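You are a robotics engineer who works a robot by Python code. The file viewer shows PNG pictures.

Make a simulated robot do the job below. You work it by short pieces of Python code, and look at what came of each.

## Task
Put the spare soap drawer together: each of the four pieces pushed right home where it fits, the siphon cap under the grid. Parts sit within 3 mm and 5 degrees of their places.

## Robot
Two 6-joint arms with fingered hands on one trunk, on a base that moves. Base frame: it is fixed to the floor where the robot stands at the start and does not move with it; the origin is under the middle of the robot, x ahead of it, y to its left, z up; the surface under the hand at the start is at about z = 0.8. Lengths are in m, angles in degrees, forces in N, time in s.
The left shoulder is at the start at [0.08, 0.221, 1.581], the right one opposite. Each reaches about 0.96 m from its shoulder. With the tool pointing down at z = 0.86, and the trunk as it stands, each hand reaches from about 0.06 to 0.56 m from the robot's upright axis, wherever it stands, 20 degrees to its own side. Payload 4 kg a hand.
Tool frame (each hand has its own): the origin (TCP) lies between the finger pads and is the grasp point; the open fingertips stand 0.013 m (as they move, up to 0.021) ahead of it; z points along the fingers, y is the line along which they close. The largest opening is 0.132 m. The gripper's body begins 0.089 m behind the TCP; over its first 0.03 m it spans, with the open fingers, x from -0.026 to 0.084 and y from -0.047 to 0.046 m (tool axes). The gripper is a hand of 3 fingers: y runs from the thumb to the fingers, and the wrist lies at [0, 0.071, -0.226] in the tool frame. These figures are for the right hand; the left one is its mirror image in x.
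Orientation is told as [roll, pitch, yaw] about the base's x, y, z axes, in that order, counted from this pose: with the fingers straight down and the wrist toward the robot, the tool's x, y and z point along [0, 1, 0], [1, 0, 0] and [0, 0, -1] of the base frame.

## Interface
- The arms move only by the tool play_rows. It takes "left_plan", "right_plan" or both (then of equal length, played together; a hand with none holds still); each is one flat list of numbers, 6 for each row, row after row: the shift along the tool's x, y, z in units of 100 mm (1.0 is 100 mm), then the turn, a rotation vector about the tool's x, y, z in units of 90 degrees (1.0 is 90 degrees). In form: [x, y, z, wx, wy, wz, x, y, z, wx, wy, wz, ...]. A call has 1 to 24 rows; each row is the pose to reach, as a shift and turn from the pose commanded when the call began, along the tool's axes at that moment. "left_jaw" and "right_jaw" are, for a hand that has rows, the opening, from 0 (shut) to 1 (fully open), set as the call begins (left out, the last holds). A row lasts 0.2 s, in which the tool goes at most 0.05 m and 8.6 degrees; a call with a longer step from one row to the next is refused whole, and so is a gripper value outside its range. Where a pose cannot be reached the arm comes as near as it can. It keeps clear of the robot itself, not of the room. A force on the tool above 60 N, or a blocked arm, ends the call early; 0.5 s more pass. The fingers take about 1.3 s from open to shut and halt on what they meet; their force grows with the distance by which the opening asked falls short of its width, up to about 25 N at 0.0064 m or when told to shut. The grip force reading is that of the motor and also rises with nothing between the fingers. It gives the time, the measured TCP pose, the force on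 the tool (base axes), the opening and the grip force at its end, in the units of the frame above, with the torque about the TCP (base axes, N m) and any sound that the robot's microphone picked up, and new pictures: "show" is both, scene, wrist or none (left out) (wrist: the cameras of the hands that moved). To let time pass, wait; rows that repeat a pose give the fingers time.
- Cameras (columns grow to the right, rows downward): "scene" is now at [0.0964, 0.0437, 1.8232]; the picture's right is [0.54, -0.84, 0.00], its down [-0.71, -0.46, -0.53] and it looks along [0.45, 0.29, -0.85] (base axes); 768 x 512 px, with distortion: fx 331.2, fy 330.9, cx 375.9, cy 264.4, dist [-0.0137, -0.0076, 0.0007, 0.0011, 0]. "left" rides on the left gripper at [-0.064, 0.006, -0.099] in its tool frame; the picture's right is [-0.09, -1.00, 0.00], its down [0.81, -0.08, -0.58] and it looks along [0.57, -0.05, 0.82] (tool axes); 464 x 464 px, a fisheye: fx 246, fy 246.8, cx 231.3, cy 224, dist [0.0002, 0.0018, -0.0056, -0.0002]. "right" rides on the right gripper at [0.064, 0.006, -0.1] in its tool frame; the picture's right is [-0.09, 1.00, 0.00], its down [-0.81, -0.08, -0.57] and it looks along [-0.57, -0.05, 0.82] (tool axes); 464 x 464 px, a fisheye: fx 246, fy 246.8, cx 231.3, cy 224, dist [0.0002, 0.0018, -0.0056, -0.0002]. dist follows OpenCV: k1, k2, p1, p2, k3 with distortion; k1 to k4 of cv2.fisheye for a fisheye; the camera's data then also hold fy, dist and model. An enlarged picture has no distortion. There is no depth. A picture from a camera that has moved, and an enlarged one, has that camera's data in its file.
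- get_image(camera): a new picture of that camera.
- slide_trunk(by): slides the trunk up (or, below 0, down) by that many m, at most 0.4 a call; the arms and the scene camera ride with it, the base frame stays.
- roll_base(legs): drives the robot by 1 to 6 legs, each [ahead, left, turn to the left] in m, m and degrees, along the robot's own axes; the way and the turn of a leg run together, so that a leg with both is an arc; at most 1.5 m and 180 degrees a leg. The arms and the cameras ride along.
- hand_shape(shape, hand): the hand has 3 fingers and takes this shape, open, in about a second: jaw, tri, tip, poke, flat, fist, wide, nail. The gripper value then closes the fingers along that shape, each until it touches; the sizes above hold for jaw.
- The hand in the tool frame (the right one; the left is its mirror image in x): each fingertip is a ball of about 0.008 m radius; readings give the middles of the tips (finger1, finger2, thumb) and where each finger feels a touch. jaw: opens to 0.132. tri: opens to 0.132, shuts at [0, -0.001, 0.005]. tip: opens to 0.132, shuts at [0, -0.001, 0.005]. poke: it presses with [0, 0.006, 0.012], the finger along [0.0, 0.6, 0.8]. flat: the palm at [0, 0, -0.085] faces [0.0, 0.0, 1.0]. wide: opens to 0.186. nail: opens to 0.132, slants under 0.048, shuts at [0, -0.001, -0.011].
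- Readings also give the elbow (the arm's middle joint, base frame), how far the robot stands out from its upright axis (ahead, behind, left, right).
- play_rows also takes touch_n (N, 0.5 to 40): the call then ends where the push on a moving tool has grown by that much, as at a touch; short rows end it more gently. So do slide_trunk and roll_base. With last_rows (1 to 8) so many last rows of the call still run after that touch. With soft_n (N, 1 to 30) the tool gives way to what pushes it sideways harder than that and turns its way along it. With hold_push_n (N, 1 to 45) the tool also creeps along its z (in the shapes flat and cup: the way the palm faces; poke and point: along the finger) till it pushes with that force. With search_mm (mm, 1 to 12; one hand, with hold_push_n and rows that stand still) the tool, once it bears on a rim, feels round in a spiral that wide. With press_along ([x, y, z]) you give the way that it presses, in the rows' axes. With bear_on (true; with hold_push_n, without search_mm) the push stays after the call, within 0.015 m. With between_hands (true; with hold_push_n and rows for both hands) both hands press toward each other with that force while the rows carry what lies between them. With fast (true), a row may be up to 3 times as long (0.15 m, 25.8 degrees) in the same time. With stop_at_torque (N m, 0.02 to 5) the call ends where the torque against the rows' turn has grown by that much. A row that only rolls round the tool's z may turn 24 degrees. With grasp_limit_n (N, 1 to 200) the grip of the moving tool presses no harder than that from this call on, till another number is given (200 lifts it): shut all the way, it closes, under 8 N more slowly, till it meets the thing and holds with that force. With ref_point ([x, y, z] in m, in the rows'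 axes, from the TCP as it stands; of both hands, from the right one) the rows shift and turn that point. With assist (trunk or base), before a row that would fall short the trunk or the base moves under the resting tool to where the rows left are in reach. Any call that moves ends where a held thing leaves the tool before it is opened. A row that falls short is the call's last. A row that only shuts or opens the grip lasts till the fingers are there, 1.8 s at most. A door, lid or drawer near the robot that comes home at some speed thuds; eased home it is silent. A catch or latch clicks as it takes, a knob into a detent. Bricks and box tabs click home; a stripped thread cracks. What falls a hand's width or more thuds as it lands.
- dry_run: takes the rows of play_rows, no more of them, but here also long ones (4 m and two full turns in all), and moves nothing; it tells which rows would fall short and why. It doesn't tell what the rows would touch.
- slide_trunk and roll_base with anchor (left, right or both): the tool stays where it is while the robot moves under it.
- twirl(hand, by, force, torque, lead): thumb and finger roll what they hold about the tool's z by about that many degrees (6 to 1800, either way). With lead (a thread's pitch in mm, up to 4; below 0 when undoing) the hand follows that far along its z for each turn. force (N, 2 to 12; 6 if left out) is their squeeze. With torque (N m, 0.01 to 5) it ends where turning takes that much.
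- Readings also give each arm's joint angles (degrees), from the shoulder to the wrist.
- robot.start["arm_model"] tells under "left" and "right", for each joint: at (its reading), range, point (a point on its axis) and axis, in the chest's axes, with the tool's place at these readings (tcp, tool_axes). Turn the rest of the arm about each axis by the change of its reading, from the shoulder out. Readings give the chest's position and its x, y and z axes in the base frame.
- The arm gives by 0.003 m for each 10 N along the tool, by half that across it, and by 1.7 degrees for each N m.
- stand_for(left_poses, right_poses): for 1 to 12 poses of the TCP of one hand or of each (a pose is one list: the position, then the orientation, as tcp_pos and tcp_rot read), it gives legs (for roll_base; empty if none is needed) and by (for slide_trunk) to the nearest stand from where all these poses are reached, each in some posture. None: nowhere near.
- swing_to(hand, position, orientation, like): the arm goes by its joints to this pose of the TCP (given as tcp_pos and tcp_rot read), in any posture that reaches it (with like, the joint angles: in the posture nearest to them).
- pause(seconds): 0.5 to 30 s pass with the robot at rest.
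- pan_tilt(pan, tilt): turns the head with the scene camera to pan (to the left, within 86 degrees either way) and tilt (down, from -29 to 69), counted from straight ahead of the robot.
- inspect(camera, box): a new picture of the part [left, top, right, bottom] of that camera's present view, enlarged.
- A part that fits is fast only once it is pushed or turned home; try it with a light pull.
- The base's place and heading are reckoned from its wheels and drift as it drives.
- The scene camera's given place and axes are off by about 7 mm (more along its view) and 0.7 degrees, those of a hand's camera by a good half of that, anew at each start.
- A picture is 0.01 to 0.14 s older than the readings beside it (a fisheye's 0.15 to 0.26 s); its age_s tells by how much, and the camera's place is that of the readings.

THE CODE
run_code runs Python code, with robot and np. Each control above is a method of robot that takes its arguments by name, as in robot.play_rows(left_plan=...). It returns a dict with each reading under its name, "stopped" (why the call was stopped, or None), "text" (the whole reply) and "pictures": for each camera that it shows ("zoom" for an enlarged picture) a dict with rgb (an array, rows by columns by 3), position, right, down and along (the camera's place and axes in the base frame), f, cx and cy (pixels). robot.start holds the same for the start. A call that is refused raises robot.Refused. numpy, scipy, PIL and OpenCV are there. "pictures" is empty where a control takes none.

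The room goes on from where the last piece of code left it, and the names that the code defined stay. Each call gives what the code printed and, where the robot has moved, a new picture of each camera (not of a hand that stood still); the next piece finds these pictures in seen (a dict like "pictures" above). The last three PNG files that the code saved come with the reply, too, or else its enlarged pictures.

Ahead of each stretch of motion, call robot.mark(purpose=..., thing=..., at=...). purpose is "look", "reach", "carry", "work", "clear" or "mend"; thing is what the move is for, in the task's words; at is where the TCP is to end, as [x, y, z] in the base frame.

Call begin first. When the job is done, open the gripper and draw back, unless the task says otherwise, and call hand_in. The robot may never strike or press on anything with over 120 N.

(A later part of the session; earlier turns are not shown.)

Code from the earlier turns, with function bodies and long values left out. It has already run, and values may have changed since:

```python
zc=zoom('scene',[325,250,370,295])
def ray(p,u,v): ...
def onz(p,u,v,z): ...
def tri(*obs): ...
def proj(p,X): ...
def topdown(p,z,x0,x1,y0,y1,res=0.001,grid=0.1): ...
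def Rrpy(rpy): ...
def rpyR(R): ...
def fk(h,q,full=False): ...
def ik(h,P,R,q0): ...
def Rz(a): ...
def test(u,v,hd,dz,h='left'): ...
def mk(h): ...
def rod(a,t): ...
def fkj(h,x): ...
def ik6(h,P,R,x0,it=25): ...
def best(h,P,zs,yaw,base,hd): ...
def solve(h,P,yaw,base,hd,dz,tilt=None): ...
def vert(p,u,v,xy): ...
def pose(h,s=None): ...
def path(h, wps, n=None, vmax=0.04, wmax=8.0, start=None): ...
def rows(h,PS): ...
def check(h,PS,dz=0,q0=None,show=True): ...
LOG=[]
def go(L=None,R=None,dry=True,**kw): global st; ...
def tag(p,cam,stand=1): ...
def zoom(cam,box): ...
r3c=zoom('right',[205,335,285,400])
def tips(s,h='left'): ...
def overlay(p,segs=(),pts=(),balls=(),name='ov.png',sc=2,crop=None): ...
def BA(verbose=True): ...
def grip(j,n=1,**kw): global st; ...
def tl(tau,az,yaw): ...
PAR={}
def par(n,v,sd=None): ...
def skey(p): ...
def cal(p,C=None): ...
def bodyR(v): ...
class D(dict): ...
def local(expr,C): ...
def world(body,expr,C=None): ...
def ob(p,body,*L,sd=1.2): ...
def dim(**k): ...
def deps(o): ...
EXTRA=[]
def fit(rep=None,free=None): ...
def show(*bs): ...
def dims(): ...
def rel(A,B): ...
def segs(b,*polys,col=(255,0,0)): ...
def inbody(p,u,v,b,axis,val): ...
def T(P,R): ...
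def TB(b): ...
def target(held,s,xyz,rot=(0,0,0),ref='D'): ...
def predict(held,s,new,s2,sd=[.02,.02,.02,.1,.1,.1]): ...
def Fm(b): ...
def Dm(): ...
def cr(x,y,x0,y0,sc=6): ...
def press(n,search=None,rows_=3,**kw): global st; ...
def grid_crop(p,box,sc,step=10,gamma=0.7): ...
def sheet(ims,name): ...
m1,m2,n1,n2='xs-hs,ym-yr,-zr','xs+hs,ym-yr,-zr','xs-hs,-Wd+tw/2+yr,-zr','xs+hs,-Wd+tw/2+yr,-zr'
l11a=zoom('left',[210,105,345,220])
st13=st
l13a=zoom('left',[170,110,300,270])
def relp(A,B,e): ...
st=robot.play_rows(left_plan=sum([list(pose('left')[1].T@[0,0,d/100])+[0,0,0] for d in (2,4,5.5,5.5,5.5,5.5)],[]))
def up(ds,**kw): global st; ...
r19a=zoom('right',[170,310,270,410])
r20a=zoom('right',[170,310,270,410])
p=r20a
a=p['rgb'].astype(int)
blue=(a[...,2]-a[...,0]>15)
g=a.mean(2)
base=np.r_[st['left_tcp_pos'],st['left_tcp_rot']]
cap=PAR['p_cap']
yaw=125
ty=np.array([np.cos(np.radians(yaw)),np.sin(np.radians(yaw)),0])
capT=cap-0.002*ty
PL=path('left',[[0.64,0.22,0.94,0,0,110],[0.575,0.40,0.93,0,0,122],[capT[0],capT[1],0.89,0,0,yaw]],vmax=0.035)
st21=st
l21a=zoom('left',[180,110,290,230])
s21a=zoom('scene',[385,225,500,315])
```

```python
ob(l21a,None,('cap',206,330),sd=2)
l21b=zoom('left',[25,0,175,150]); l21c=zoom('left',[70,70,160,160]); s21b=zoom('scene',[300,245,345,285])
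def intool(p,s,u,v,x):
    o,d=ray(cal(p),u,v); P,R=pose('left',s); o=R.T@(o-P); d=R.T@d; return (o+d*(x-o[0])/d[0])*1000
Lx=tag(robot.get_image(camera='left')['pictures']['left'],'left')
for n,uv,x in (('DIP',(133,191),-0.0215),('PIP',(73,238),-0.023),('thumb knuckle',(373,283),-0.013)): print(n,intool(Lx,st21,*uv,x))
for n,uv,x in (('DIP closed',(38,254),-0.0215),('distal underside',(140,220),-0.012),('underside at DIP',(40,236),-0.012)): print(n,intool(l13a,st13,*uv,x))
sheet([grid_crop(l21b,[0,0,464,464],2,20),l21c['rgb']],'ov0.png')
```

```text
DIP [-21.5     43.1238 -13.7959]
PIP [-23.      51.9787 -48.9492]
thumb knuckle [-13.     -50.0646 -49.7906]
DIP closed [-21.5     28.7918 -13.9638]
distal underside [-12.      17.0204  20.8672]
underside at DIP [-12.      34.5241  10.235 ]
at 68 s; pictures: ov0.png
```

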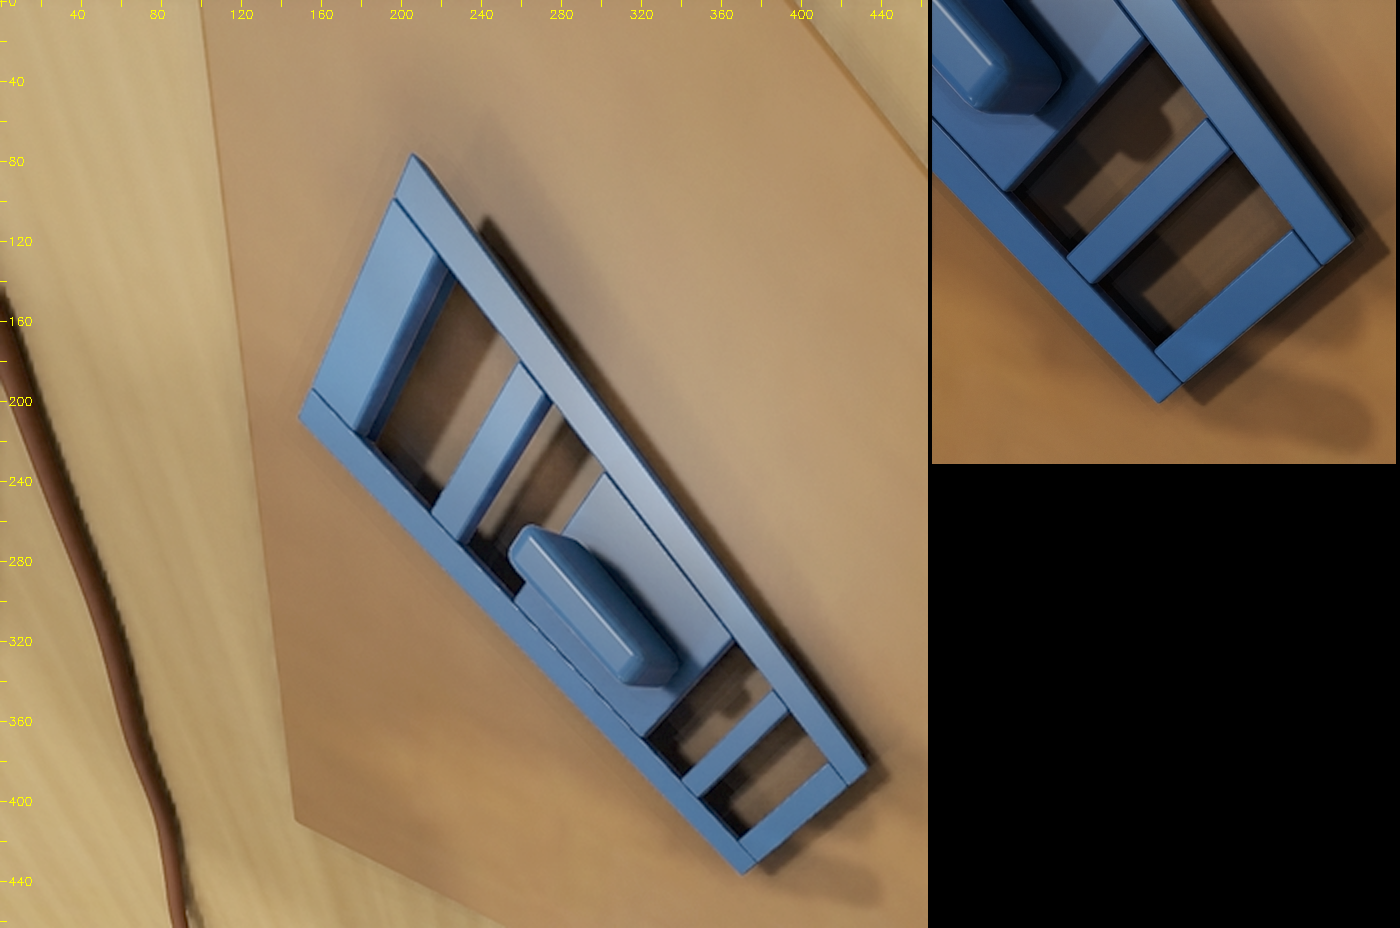

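```python
ob(l21b,None,('gB',206,76),('gA',148,208),('gC',434,383),('gD',371,437),sd=2); ob(l21c,None,('gC',422,240),('gD',229,403),sd=2)
fit(); cap=PAR['p_cap']; print(cap,[PAR['p_'+n] for n in('gA','gB','gC','gD')])
# the cap's place as the hand camera has it now, in the readings' frame
q=cal(l21a); e=PAR[skey(l21a)]; print('state error',e[:3]*1000)
l_=dict(l21a); l_['position']=l21a['position']+1e-3; 
o,d=ray(cal(l21a,{'left':PAR['left']}),206,330); capR=o+d*(cap[2]-o[2])/d[2]; print(capR)
capT=capR-0.002*ty
PL=path('left',[[capT[0],capT[1],0.8525,0,0,yaw]],n=5); go(PL)
l22a=zoom('left',[170,140,300,270])
P,R=pose('left'); print('cap top in tool',intool(l22a,st,232,300,0.0))
```

```text
iters 1 rms 0.56
   r1a D L,-Wd,0 [-2.8  1.2]
[0.5615 0.4702 0.8552] [array([0.5485, 0.6779, 0.8211]), array([0.605 , 0.6606, 0.821 ]), array([0.5694, 0.5458, 0.8211]), array([0.5129, 0.563 , 0.8211])]
state error [-0.2129 -0.0072 -0.1438]
[0.5616 0.4702 0.8552]
{'stopped': None, 'time_s': 69.6, 'left_tcp_pos': [0.5621, 0.4687, 0.8537], 'left_tcp_rot': [0.0, 0.2, 124.9], 'left_wrist_force': [-0.5, -0.1, 0.2], 'left_moment': [0.03, -0.01, -0.01], 'left_finger_gap': 0.0368, 'left_gripper_force': 0.1, 'left_joint angles': [43.0, 10.1, 0.0, 86.2, 40.4, -99.8, 87.9]}
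['left_fingertips: [[-0.0122, 0.0261, 0.0047], [0.0121, 0.027, 0.005], [0.0003, -0.0274, 0.0037]]', "left joints allow a turn about the tool's z of: [20.0, -80.0]"]
cap top in tool [ 0.     -1.824  -1.8572]
at 70 s; pictures: scene, left, 170_zoom.png
```

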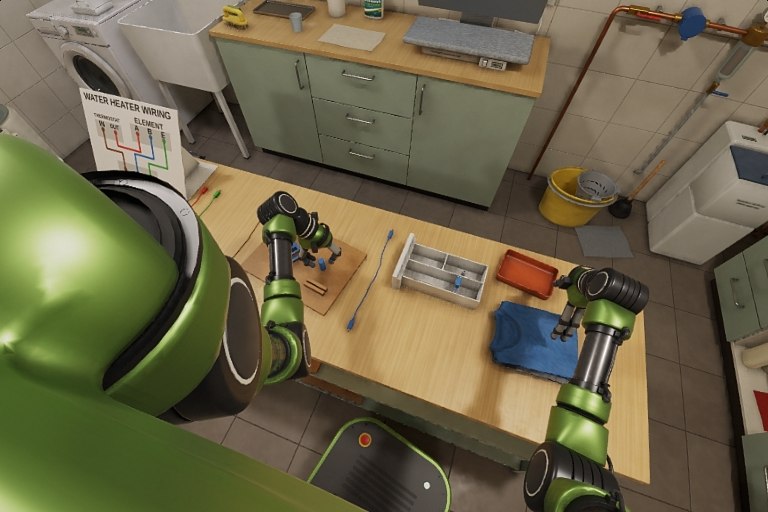

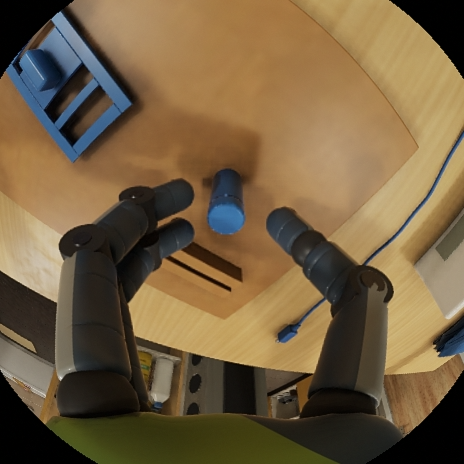

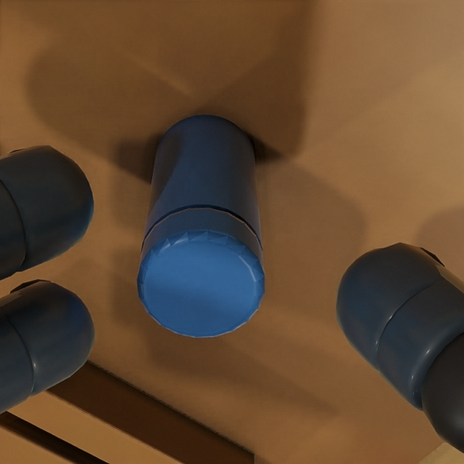

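```python
o,d=ray(cal(l22a),201,287); X=o+d*(cap[2]-o[2])/d[2]; P,R=pose('left'); print(R.T@(X-P)*1000)
grip(0.0,n=2)
st23=st
l23a=zoom('left',[170,140,300,270]); s23a=zoom('scene',[300,240,345,280])
```

```text
[-1.6366  2.8713 -1.5543]
time_s: 71.4
left_tcp_pos: [0.5621, 0.4687, 0.8536]
left_tcp_rot: [0.0, 0.2, 124.9]
left_wrist_force: [-0.3, -1.0, 0.5]
left_mean force: [0.06, 0.01, -0.15]
left_moment: [0.0, -0.03, 0.0]
left_finger_gap: 0.0092
left_gripper_force: 20.0
left_fingertips: [[-0.0122, 0.0143, 0.0053], [0.0117, 0.01, 0.005], [0.0003, -0.0116, 0.0033]]
left_touch: [[-0.0085, 0.0102, 0.005], [0.0069, 0.0067, 0.0049], [0.0003, -0.0056, 0.0033]]
left_joint angles: [43.0, 10.1, 0.0, 86.2, 40.4, -99.8, 87.9]
left joints allow a turn about the tool's z of: [20.0, -80.0] None
at 71 s; pictures: scene, left, 173_zoom.png, 174_zoom.png
```

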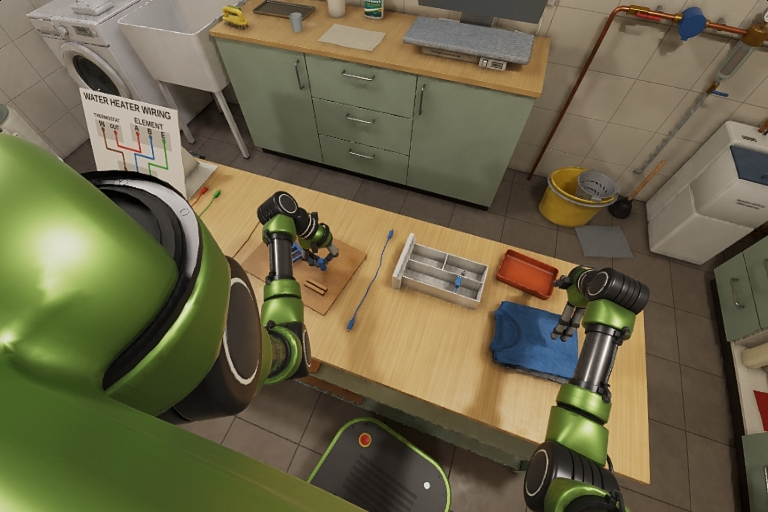

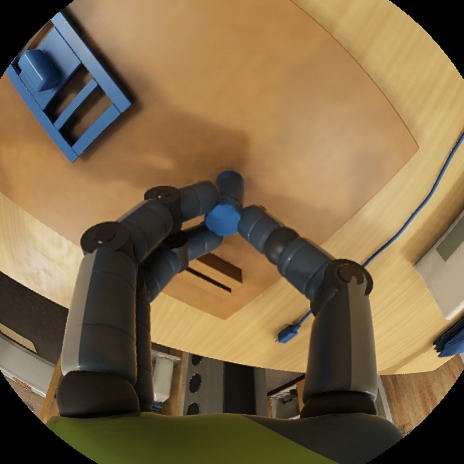

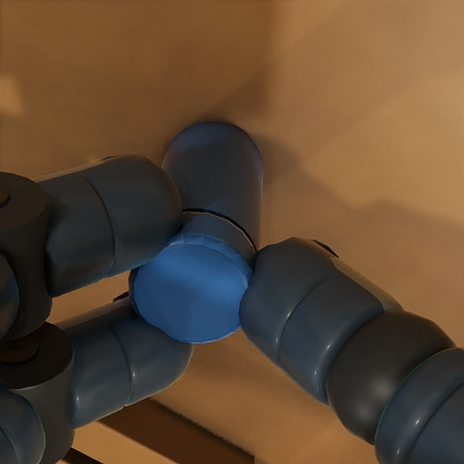

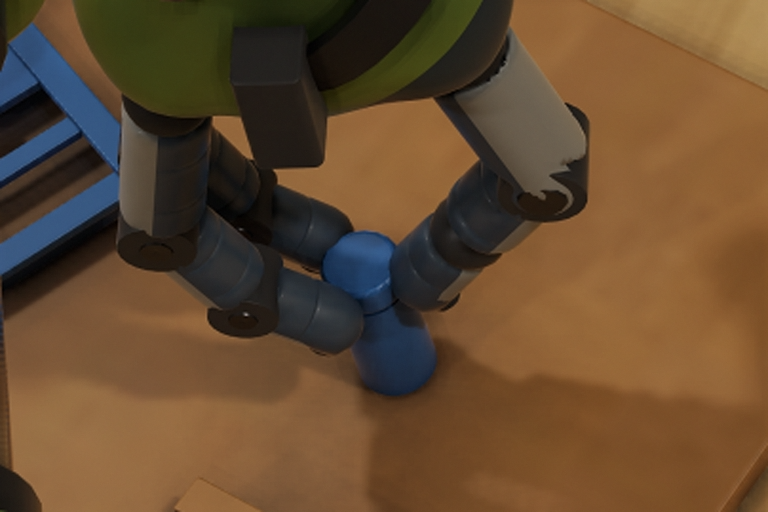

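```python
pipe=world('D2','xp,yp,-zp'); print(pipe)
robot.mark(purpose='carry',thing='siphon cap',at=[pipe[0],pipe[1],0.851])
W=[[0.564,0.466,0.885,0,0,124.5],[0.60,0.405,0.935,0,0,121],[0.69,0.25,0.947,0,0,112],[0.755,0.128,0.932,0,0,104],[pipe[0],pipe[1],0.905,0,0,102]]
PL=path('left',W,vmax=0.03); print(len(PL)); check('left',PL[::3]); go(PL)
st24=st
s24a=zoom('scene',[435,232,495,292]); r24a=zoom('right',[135,305,235,405]); l24a=zoom('left',[170,120,300,250])
sheet([grid_crop(l24a,[100,0,364,464],2,10),grid_crop(s24a,[260,100,500,460],2,10)],'ov0.png')
sheet([grid_crop(r24a,[0,0,464,464],2,20)],'ov1.png')
```

```text
[0.7672 0.1002 0.8422]
20
[  0.562   0.468   0.868   0.      0.091 124.787] [  43.   11.   88.   41. -102.   89.] 0.0 13
[  0.584   0.432   0.924   0.      0.    122.459] [  38.   12.   97.   42. -107.   98.] 0.0 8
[  0.622   0.368   0.94    0.      0.    118.876] [  28.   12.   98.   42. -105.  104.] 0.0 10
[  0.662   0.3     0.946   0.      0.    115.002] [  18.   15.   96.   41. -102.  108.] 0.0 13
[  0.7     0.232   0.947   0.      0.    110.865] [ 10.  19.  91.  40. -97. 111.] 0.0 18
[  0.738   0.162   0.94    0.      0.    106.317] [  1.  24.  81.  38. -92. 111.] 0.0 23
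[  0.764   0.107   0.913   0.      0.    102.489] [ -4.  29.  68.  38. -85. 108.] 0.0 30
{'stopped': None, 'time_s': 76.4, 'left_tcp_pos': [0.7668, 0.0981, 0.9065], 'left_tcp_rot': [-0.1, -0.1, 101.8], 'left_wrist_force': [-0.3, -0.2, 0.3], 'left_moment': [0.0, -0.01, -0.03], 'left_finger_gap': 0.0095, 'left_gripper_force': 24.9, 'left_joint angles': [-5.4, 29.2, 0.0, 67.0, 38.0, -83.7, 107.2]}
['left_fingertips: [[-0.0122, 0.0143, 0.0053], [0.012, 0.0095, 0.0042], [0.0, -0.0112, 0.0028]]', 'left_touch: [[-0.0085, 0.0098, 0.0043], [0.0067, 0.0068, 0.0049], [0.0004, -0.0063, 0.0028]]', "left joints allow a turn about the tool's z of: [80.0, -60.0]"]
at 76 s; pictures: scene, left, ov0.png, ov1.png
```

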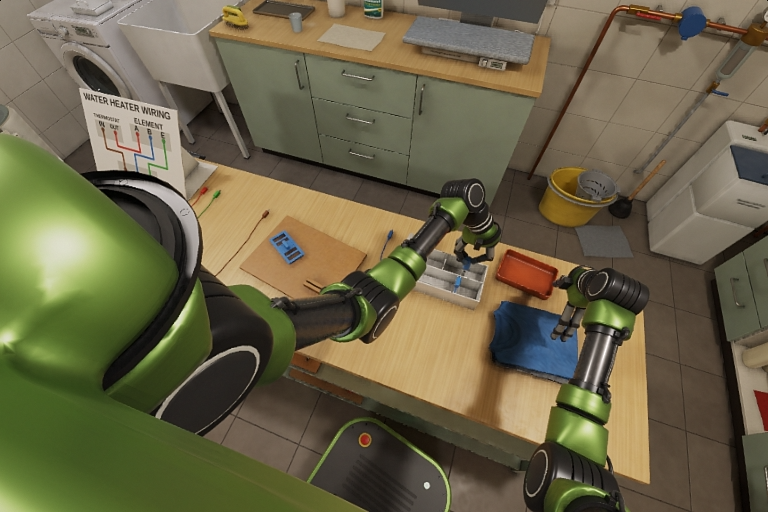

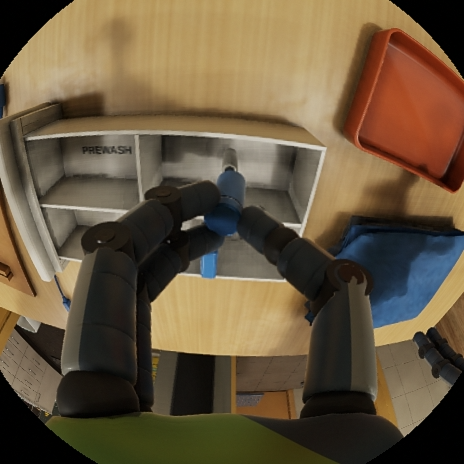

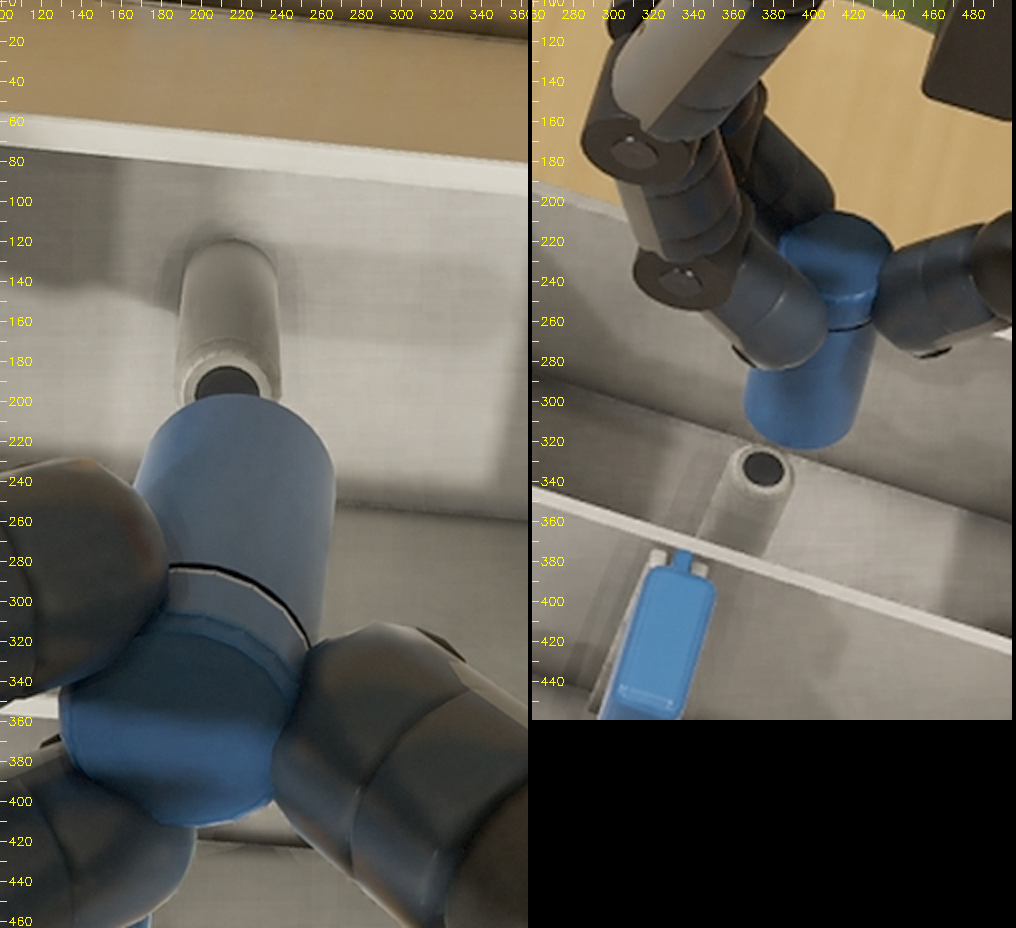

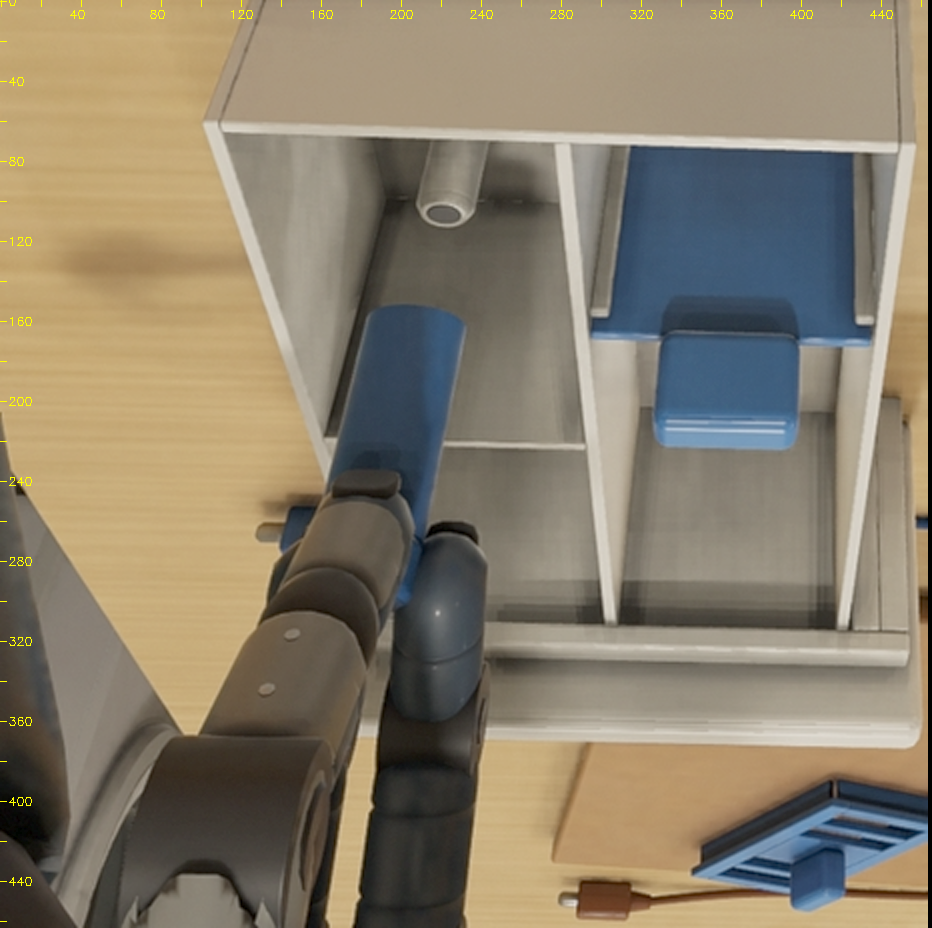

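```python
from scipy.ndimage import map_coordinates,gaussian_filter
def snap(p,u,v,nu,nv,w=4):
    a=p['rgb'].astype(float); B=gaussian_filter(a[...,2]-a[...,0],0.7); n=np.array([nu,nv],float); n/=np.linalg.norm(n); t=np.array([-n[1],n[0]])
    s=np.arange(-w,w+.01,0.1); pr=np.mean([map_coordinates(B,[v+s*n[1]+k*t[1],u+s*n[0]+k*t[0]],order=1) for k in(-1,0,1)],0)
    g=-np.gradient(pr); g=np.clip(g-0.4*g.max(),0,None); c=(g*s).sum()/g.sum(); return u+c*n[0],v+c*n[1]
dim(rc=(.0096,.002),Hc=(.0455,.001))
def cyl(body,p,rim,side,sd=0.0003):
    rim=[snap(p,*x) for x in rim]; side=[snap(p,*x) for x in side]; k=skey(p)
    def g(C):
        q=cal(p,C); R=bodyR(C[body]); out=[]
        for i,(u,v) in enumerate(rim+side):
            o,d=ray(q,u,v); o=R.T@(o-C[body][:3]); d=R.T@d
            if i<len(rim):
                X=o-d*o[2]/d[2]; rr=np.hypot(X[0],X[1]); nrm=np.cross(d,[-X[1]/rr,X[0]/rr,0]); nrm/=np.linalg.norm(nrm)
                out.append((rr-C['d_rc'][0])*abs(nrm@[X[0]/rr,X[1]/rr,0]))
            else: out.append(abs(o[0]*d[1]-o[1]*d[0])/np.hypot(d[0],d[1])-C['d_rc'][0])
        return np.array(out)/sd
    EXTRA.append((g,[body,p['cam'],k,'d_rc'])); return g
par('D3',PAR['D2'],[.004,.004,.0005,.001,.001,.03]); EXTRA.append((lambda C:(C['D3'][2]-C['D'][2])/.0002,['D','D3']))
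par('C24',[0.767,0.099,0.862,0,0,np.radians(-78.1)],[.02,.02,.02,.2,.2,.0001])
G=[cyl('C24',l24a,[(220,196.5,0,-1),(190,206,-.6,-1),(255,212,.8,-1)],[(267,255,1,0),(262,305,1,0),(171,236,-1,-.3)]),
cyl('C24',s24a,[(396.5,324.5,0,1),(371.5,312.5,-1,1),(416.5,319,.7,1)],[(367,293,-1,-.2),(428,285,1,.2),(423,303,1,.2)]),
cyl('C24',r24a,[(205,152.5,0,-1),(222,155.5,.3,-1),(192,153.5,-.2,-1)],[(181,167.5,-1,-.2),(167,230,-1,-.2),(231,172.5,1,.2),(217,245,1,.2)])]
ob(l24a,'C24',('0,0,Hc',190,363),sd=3); ob(s24a,'C24',('0,0,Hc',412,226),sd=2)
ob(l24a,'D3',('xp,yp,-zp',213.5,197),sd=1.5); ob(s24a,'D3',('xp,yp,-zp',376,333.5),(m1,323,378.5),(m2,344,384.5),sd=1)
ob(r24a,'D3',('xp,yp,-zp',221.5,106.5),('L,Wd,0',102,60.5),('L,-Wd,0',457.5,71.5),('xc,Wd-tw,0',162,220),('xc,ym+tw/2,0',292.5,223.5),('L-tw,ym,0',281.5,71),sd=1)
ob(s21a,'D3',('xp,yp,-zp',508,263),('L,Wd,0',644,233),('L,-Wd,0',594,436),('xc,Wd-tw,0',413,165),('xc,ym+tw/2,0',385,252),('L-tw,ym,0',612,329))
fit(); show('D3','C24'); print([np.round(g(PAR),1) for g in G]); print(PAR['d_rc'],PAR['d_Hc'])
pp=local('xp,yp,-zp',PAR); r_=rel('D3','C24'); print(r_[0]-pp*1000,r_[1])
print('pipe radius',np.linalg.norm(inbody(l24a,187,190,'D3',2,-0.020)-inbody(l24a,240,194,'D3',2,-0.020))/2)
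```

```text
iters 6 rms 0.65
   r1a D L,-Wd,0 [-2.8  1.2]
   l24a D3 xp,yp,-zp [-0.8  6.5]
   s24a D3 xp,yp,-zp [ 0.3 -3.3]
   s24a D3 xs-hs,ym-yr,-zr [ 0.6 -2.4]
D3 [0.7008 0.2634 0.8602] [  0.01   0.02 -78.11] sd [0.8 0.7 0.3] [0.06 0.05 0.16]
C24 [0.7671 0.099  0.8599] [ -0.44  -5.64 -78.1 ] sd [0.6 0.6 0.5] [0.48 0.49 0.01]
[array([-1.6, -0.2, -1.4,  0.8,  1.4,  1.9]), array([-2.5, -1.5, -0.8,  1.4,  0.8,  0.3]), array([-4. , -0.9,  1.8, -0.2,  0.2,  1.2,  0.5])]
[0.0091] [0.0459]
[ 1.6855  0.3921 17.816 ] [-0.4517 -5.6639 -0.0118]
pipe radius 5.758697982339311
at 76 s; pictures: none, as the robot has not moved
```

```python
def circ(b,c,r,col=(255,0,0)):
    c=local(c,PAR) if isinstance(c,str) else np.array(c); t=np.linspace(0,2*np.pi,25); P=[world(b,c+r*np.array([np.cos(a),np.sin(a),0])) for a in t]
    return [(P[i],P[i+1],col) for i in range(24)]
def Cm(c,d): return circ(c,'0,0,0',PAR['d_rc'][0])+circ(c,'0,0,Hc',PAR['d_rc'][0])+circ(d,'xp,yp,-zp',0.0035,(0,255,0))+circ(d,'xp,yp,-Hi',0.0058,(0,255,0))+segs(d,['xc,Wd,0','L,Wd,0','L,-Wd,0'],['xc,Wd-tw,0','L-tw,Wd-tw,0','L-tw,-Wd,0'],['xc,ym+tw/2,0','L,ym+tw/2,0'],['xc,ym-tw/2,0','L,ym-tw/2,0'],col=(0,255,0))
sg=Cm('C24','D3')
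sheet([overlay(l24a,sg,name=None,sc=2,crop=[100,40,330,440]),overlay(s24a,sg,name=None,sc=3,crop=[310,180,460,400]),overlay(r24a,sg,name=None,sc=3,crop=[130,50,300,320])],'ov0.png')
for p in (l24a,s24a,r24a): print(PAR[skey(p)][:3]*1000,np.degrees(PAR[skey(p)][3:]))
```

```text
[ 0.0837 -0.7259  0.0392] [0.0402 0.016  0.0057]
[-0.0969  0.169   0.1215] [-0.0758 -0.0513  0.0543]
[ 0.2949 -0.1297  0.0253] [ 0.0422  0.0647 -0.0005]
at 76 s; pictures: ov0.png
```

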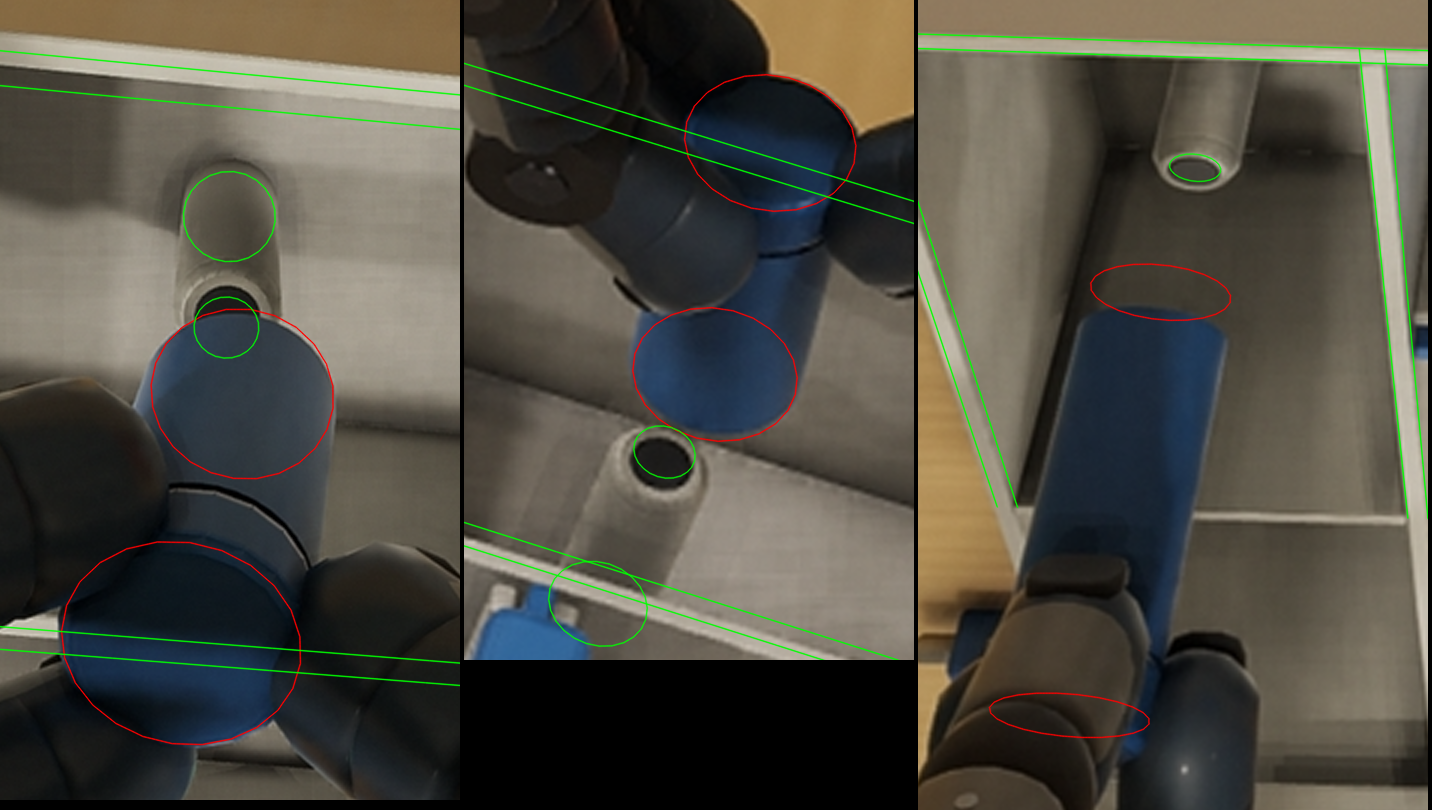

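```python
for g in G: EXTRA[:]=[e for e in EXTRA if e[0] is not g]
tt=np.linspace(0,2*np.pi,120,endpoint=False); NN=np.stack([np.cos(tt),np.sin(tt)],1); t2=np.linspace(0,2*np.pi,720,endpoint=False); N2=np.stack([np.cos(t2),np.sin(t2)],1)
from scipy.spatial import ConvexHull
def cyl(body,p,pts,sd=0.00025):
    pts=np.array([snap(p,*x) for x in pts]); k=skey(p)
    def g(C):
        q=cal(p,C); R=bodyR(C[body]); c=np.c_[NN*C['d_rc'][0],np.zeros(120)]
        X=np.vstack([c,c+[0,0,C['d_Hc'][0]-0.001]])@R.T+C[body][:3]; uv=proj(q,X); E=ConvexHull(uv).equations
        return (pts@E[:,:2].T+E[:,2]).max(1)/q['f']*np.dot(C[body][:3]-q['position'],q['along'])/sd
    EXTRA.append((g,[body,p['cam'],k,'d_rc','d_Hc'])); return g
dim(rc=(.0096,.002),Hc=(.044,.005))
G=[cyl('C24',l24a,[(220,196.5,0,-1),(190,206,-.6,-1),(255,212,.8,-1),(267,255,1,0),(262,305,1,0),(171,236,-1,-.3)]),
cyl('C24',s24a,[(396.5,324.5,0,1),(371.5,312.5,-1,1),(416.5,319,.7,1),(367,293,-1,-.2),(428,285,1,.2),(423,303,1,.2),(422,206,.2,-1)]),
cyl('C24',r24a,[(205,152.5,0,-1),(222,155.5,.3,-1),(192,153.5,-.2,-1),(181,167.5,-1,-.2),(167,230,-1,-.2),(231,172.5,1,.2),(217,245,1,.2)])]
par('C0',[0.5615,0.4702,0.81,0,0,0],[.01,.01,.01,.0005,.0005,.0001])
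G+=[cyl('C0',l22a,[(205,115,0,-1),(170,127,-.7,-1),(243,130,.7,-1),(151,190,-1,0),(257,190,1,0),(200,337,0,1),(137,285,-1,0),(265,280,1,0)]),
    cyl('C0',zc,[(390,206,0,1),(354,160,-1,0),(414,160,1,0),(378,81,0,-1)]),cyl('C0',r3c,[(191,90,0,-1),(175,130,-1,0),(208,130,1,0),(193,187,0,1)])]
EXTRA.append((lambda C:(world('C0','0,0,Hc',C)-C['p_cap'])/.0005,['C0','p_cap','d_Hc']))
fit(); show('D3','C24','C0'); print([np.round(g(PAR),1) for g in G]); print(PAR['d_rc'],PAR['d_Hc'],PAR['p_bNL'])
pp=local('xp,yp,-zp',PAR); r_=rel('D3','C24'); print(pp,r_[0]-pp*1000,r_[1])
sg=Cm('C24','D3')
sheet([overlay(l24a,sg,name=None,sc=2,crop=[100,40,330,440]),overlay(s24a,sg,name=None,sc=3,crop=[310,180,460,400]),overlay(r24a,sg,name=None,sc=3,crop=[130,50,300,320])],'ov0.png')
```

```text
iters 13 rms 0.62
   l3e W (np.float64(0.5113315466119353), np.float64(0.5600593387234604), np.float64(0.9208636085952928)) [-15.2 -23.6]
   r1a D L,-Wd,0 [-2.8  1.2]
D3 [0.7018 0.2633 0.8601] [  0.01   0.04 -78.2 ] sd [0.8 0.7 0.3] [0.06 0.05 0.16]
C24 [0.7673 0.0993 0.8645] [ -0.58  -5.14 -78.1 ] sd [0.6 0.6 0.4] [0.41 0.44 0.01]
C0 [0.5613 0.4704 0.8117] [0.03 0.   0.  ] sd [0.3 0.4 0.5] [0.03 0.03 0.01]
[array([-0.5, -0.2, -0.3,  0.5,  0.7,  0.8]), array([-0.2, -0. ,  0.4,  0.7,  0.3,  0.1, -1.6]), array([-0.5, -0.5, -0.2,  0.2,  0.3, -0.2, -0.6]), array([-1.1, -0.3,  0.2, -0.5, -0.7, -1.6,  0.7,  0.3]), array([-0.1, -0. ,  1. , -1.3]), array([ 2.1,  0.1, -0.3,  4. ])]
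[0.0092] [0.0455] [0.4233 0.6919 0.8092]
[ 0.173   0.0305 -0.0178] [ 0.995   0.0141 22.2478] [-0.5832 -5.1795  0.0725]
at 76 s; pictures: ov0.png
```

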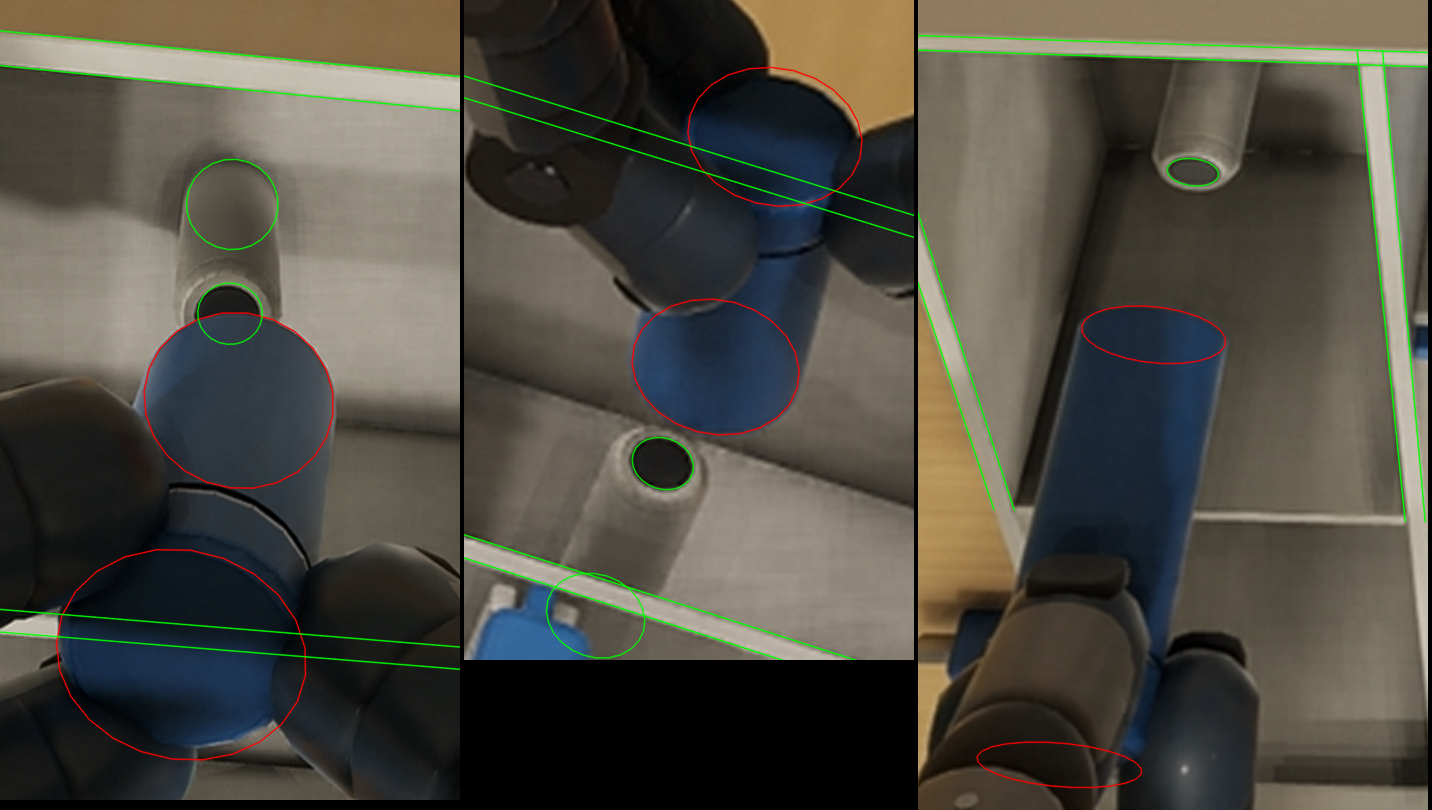

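```python
tg=target('C24',st24,pp+[0,0,0.003],ref='D3'); print(tg)
go(path('left',[tg],n=5))
st25=st; predict('C24',st24,'C25',st25,sd=[.005,.005,.005,.01,.01,.0001]); r_=rel('D3','C25'); print(r_[0]-pp*1000,r_[1])
s25a=zoom('scene',[435,232,495,292]); r25a=zoom('right',[135,305,235,405]); l25a=zoom('left',[170,120,300,250])
sg=Cm('C25','D3')
sheet([overlay(l25a,sg,name=None,sc=2,crop=[100,40,330,440]),overlay(s25a,sg,name=None,sc=3,crop=[310,200,460,420]),overlay(r25a,sg,name=None,sc=3,crop=[130,50,300,320])],'ov0.png')
```

```text
[  0.7669   0.0953   0.887   -0.6814  -5.2798 101.7549]
{'stopped': None, 'time_s': 77.9, 'left_tcp_pos': [0.7679, 0.0967, 0.8855], 'left_tcp_rot': [-0.6, -5.2, 102.0], 'left_wrist_force': [-0.2, -0.7, 0.2], 'left_moment': [0.03, -0.04, 0.03], 'left_finger_gap': 0.0095, 'left_gripper_force': 25.4, 'left_joint angles': [-7.6, 30.3, 0.0, 62.6, 32.8, -80.8, 107.4]}
['left_fingertips: [[-0.0122, 0.0143, 0.0053], [0.012, 0.0095, 0.0042], [0.0, -0.0112, 0.0028]]', 'left_touch: [[-0.0089, 0.0104, 0.0045], [0.0072, 0.0067, 0.0057], [0.0003, -0.0055, 0.0032]]', "left joints allow a turn about the tool's z of: [60.0, -50.0]"]
[-1.1282  1.1526  1.5121] [-0.0811 -0.0799  0.2525]
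at 78 s; pictures: scene, left, ov0.png
```

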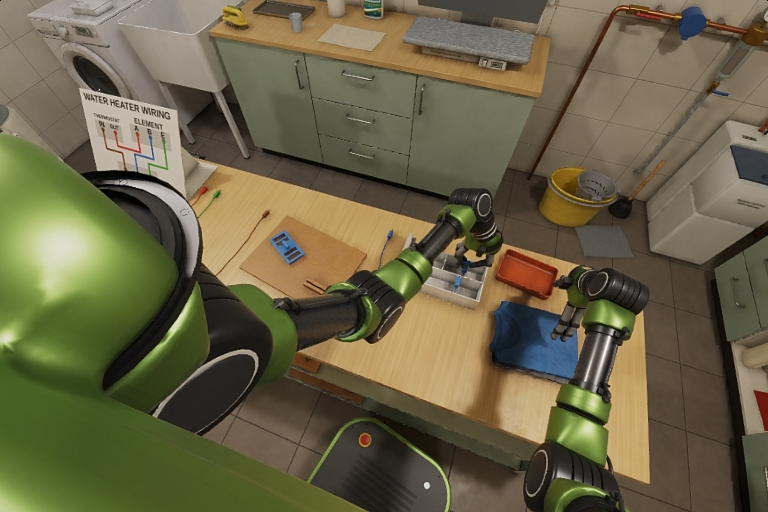

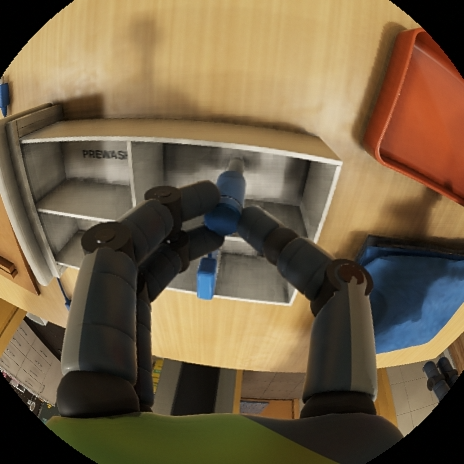

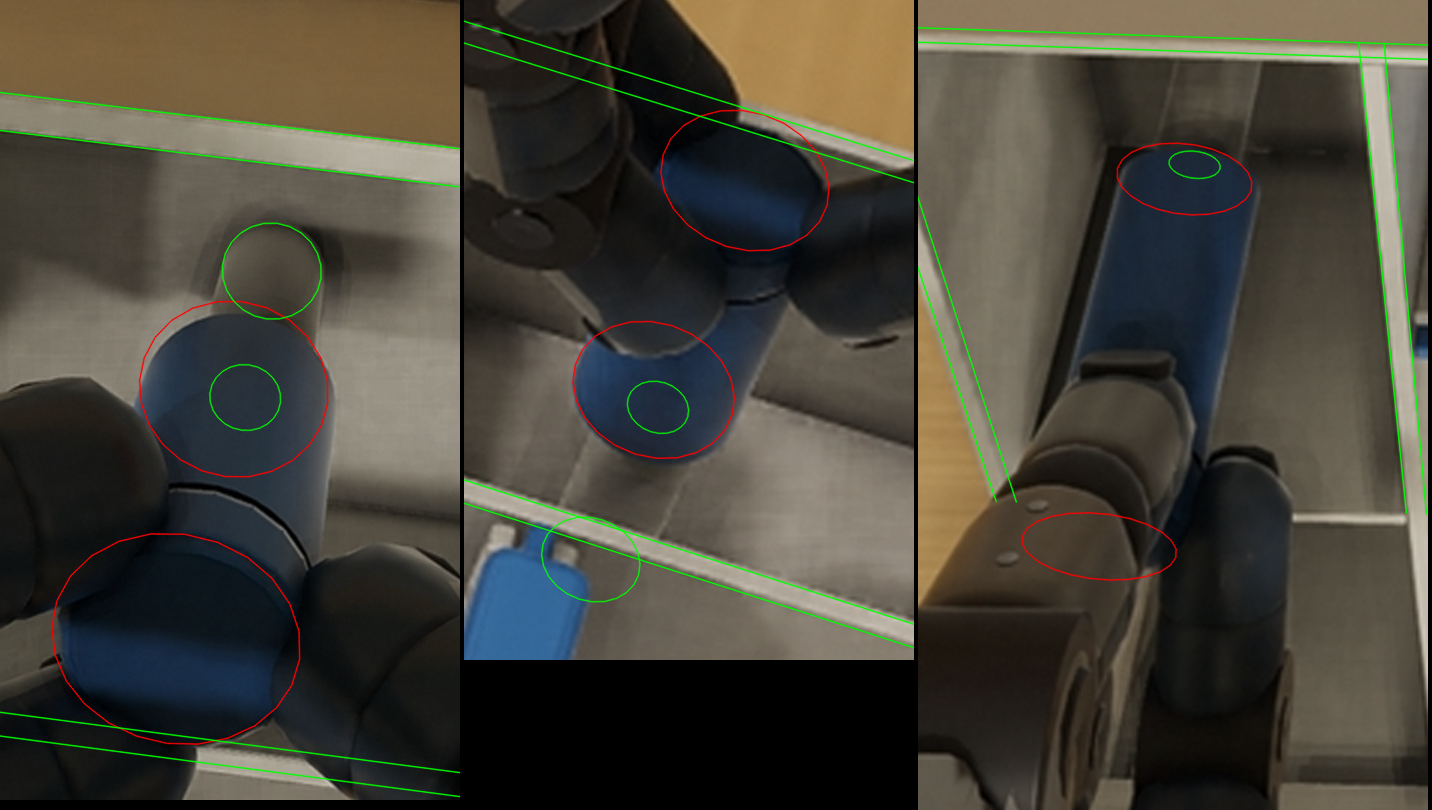

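```python
robot.mark(purpose='work',thing='siphon cap',at=[0.7675,0.096,0.849])
base=np.r_[st['left_tcp_pos'],st['left_tcp_rot']]
dxy=bodyR(PAR['D3'])@np.array([0.0006,-0.0004,0])
PS=[base+np.r_[dxy[:2],-d/1000,0,0,0] for d in (0.7,2,3.5,5,6.5,8.5,12,16,20,24,28,31,33,35,36.5,38,39.5,41,42.5)]
go(PS,touch_n=5)
st26=st; predict('C24',st24,'C26',st26,sd=[.005,.005,.005,.01,.01,.0001]); r_=rel('D3','C26'); print(r_[0]-pp*1000,r_[1])
s26a=zoom('scene',[435,232,495,292]); r26a=zoom('right',[135,305,235,405]); l26a=zoom('left',[170,120,300,250])
```

```text
{'stopped': "stopped in row 18 (left hand): the force on the tool changed by as much as was asked; the commanded pose now lies on the row's line, as far along as the tool got", 'time_s': 81.9, 'left_tcp_pos': [0.7676, 0.0955, 0.8497], 'left_tcp_rot': [-0.6, -5.2, 102.0], 'left_wrist_force': [-0.2, 0.2, 1.7], 'left_moment': [0.04, 0.0, -0.03], 'left_finger_gap': 0.0096, 'left_gripper_force': 25.2, 'left_joint angles': [-7.7, 31.2, 0.0, 55.2, 33.6, -75.3, 103.9]}
['left_fingertips: [[-0.0124, 0.0129, 0.0052], [0.0121, 0.009, 0.0043], [0.0, -0.0119, 0.0035]]', 'left_touch: [[-0.0082, 0.0088, 0.005], [0.0077, 0.0066, 0.0051], [-0.0003, -0.0065, 0.004]]', "left joints allow a turn about the tool's z of: [40.0, -50.0]", "stopped in row 18 (left hand): the force on the tool changed by as much as was asked; the commanded pose now lies on the row's line, as far along as the tool got"]
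[  0.0095   0.6101 -34.287 ] [-0.0811 -0.0799  0.2525]
at 82 s; pictures: scene, left, 190_zoom.png, 191_zoom.png, 192_zoom.png
```

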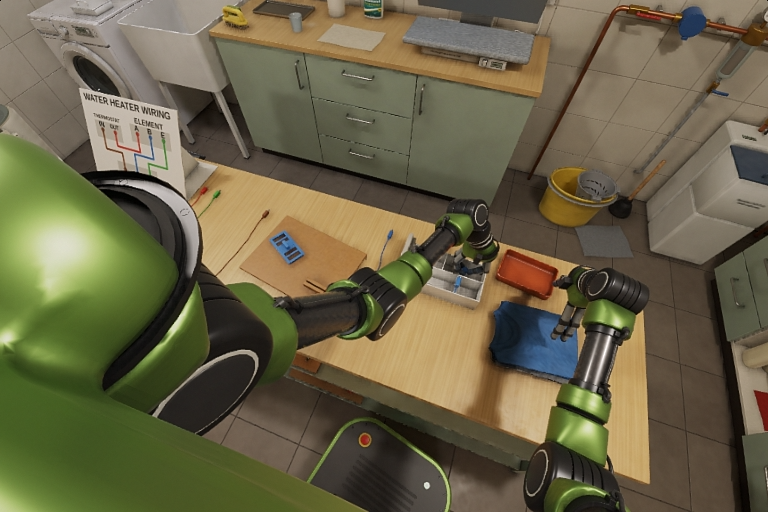

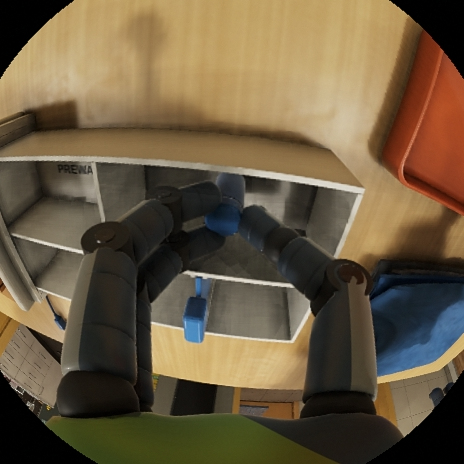

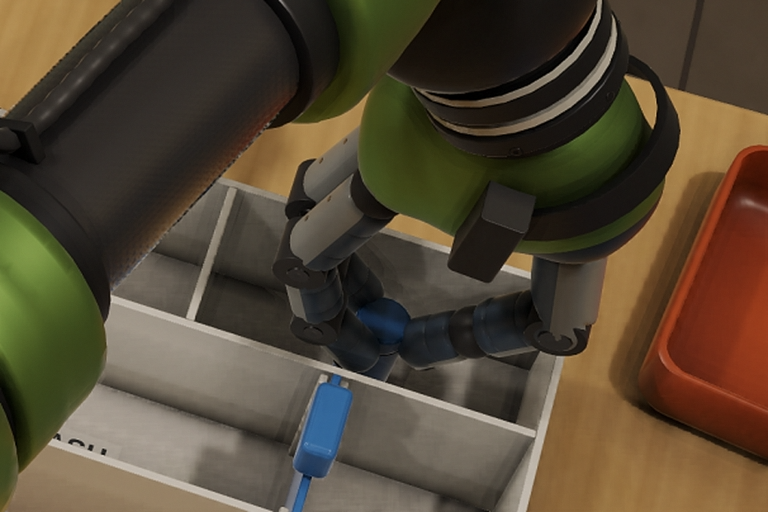

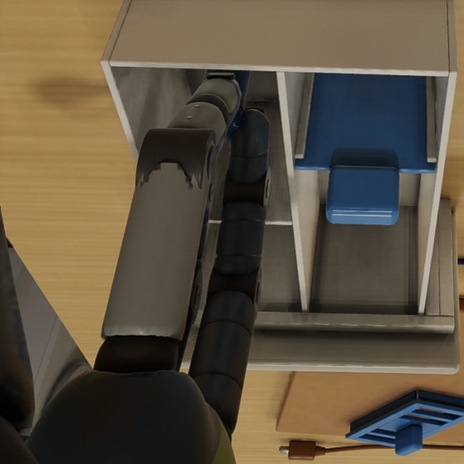

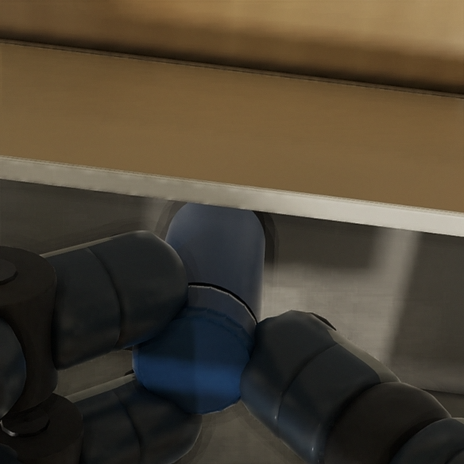

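```python
press(15,rows_=7)
st27=st; predict('C24',st24,'C27',st27,sd=[.005,.005,.005,.01,.01,.0001]); r_=rel('D3','C27'); print(r_[0]-pp*1000,r_[1])
s27a=zoom('scene',[435,232,495,292]); l27a=zoom('left',[170,120,300,250])
```

```text
time_s: 83.6
left_tcp_pos: [0.7664, 0.0939, 0.8475]
left_tcp_rot: [-0.7, -5.2, 102.1]
left_wrist_force: [-4.1, 1.6, 14.9]
left_mean force: [-2.51, 1.14, 12.04]
left_moment: [0.05, 0.06, 0.04]
left_finger_gap: 0.0095
left_gripper_force: 25.2
left_fingertips: [[-0.0124, 0.0129, 0.0052], [0.0121, 0.009, 0.0043], [0.0, -0.0119, 0.0035]]
left_touch: [[-0.0089, 0.0092, 0.0054], [0.0065, 0.0072, 0.0059], [0.0006, -0.0064, 0.0043]]
left_joint angles: [-7.7, 31.7, 0.0, 53.7, 33.7, -74.5, 103.5]
left joints allow a turn about the tool's z of: [40.0, -50.0]
heard: snap
[  1.3296  -0.827  -36.484 ] [ 0.0185 -0.0797  0.3434]
at 84 s; pictures: scene, 195_zoom.png, 196_zoom.png
```

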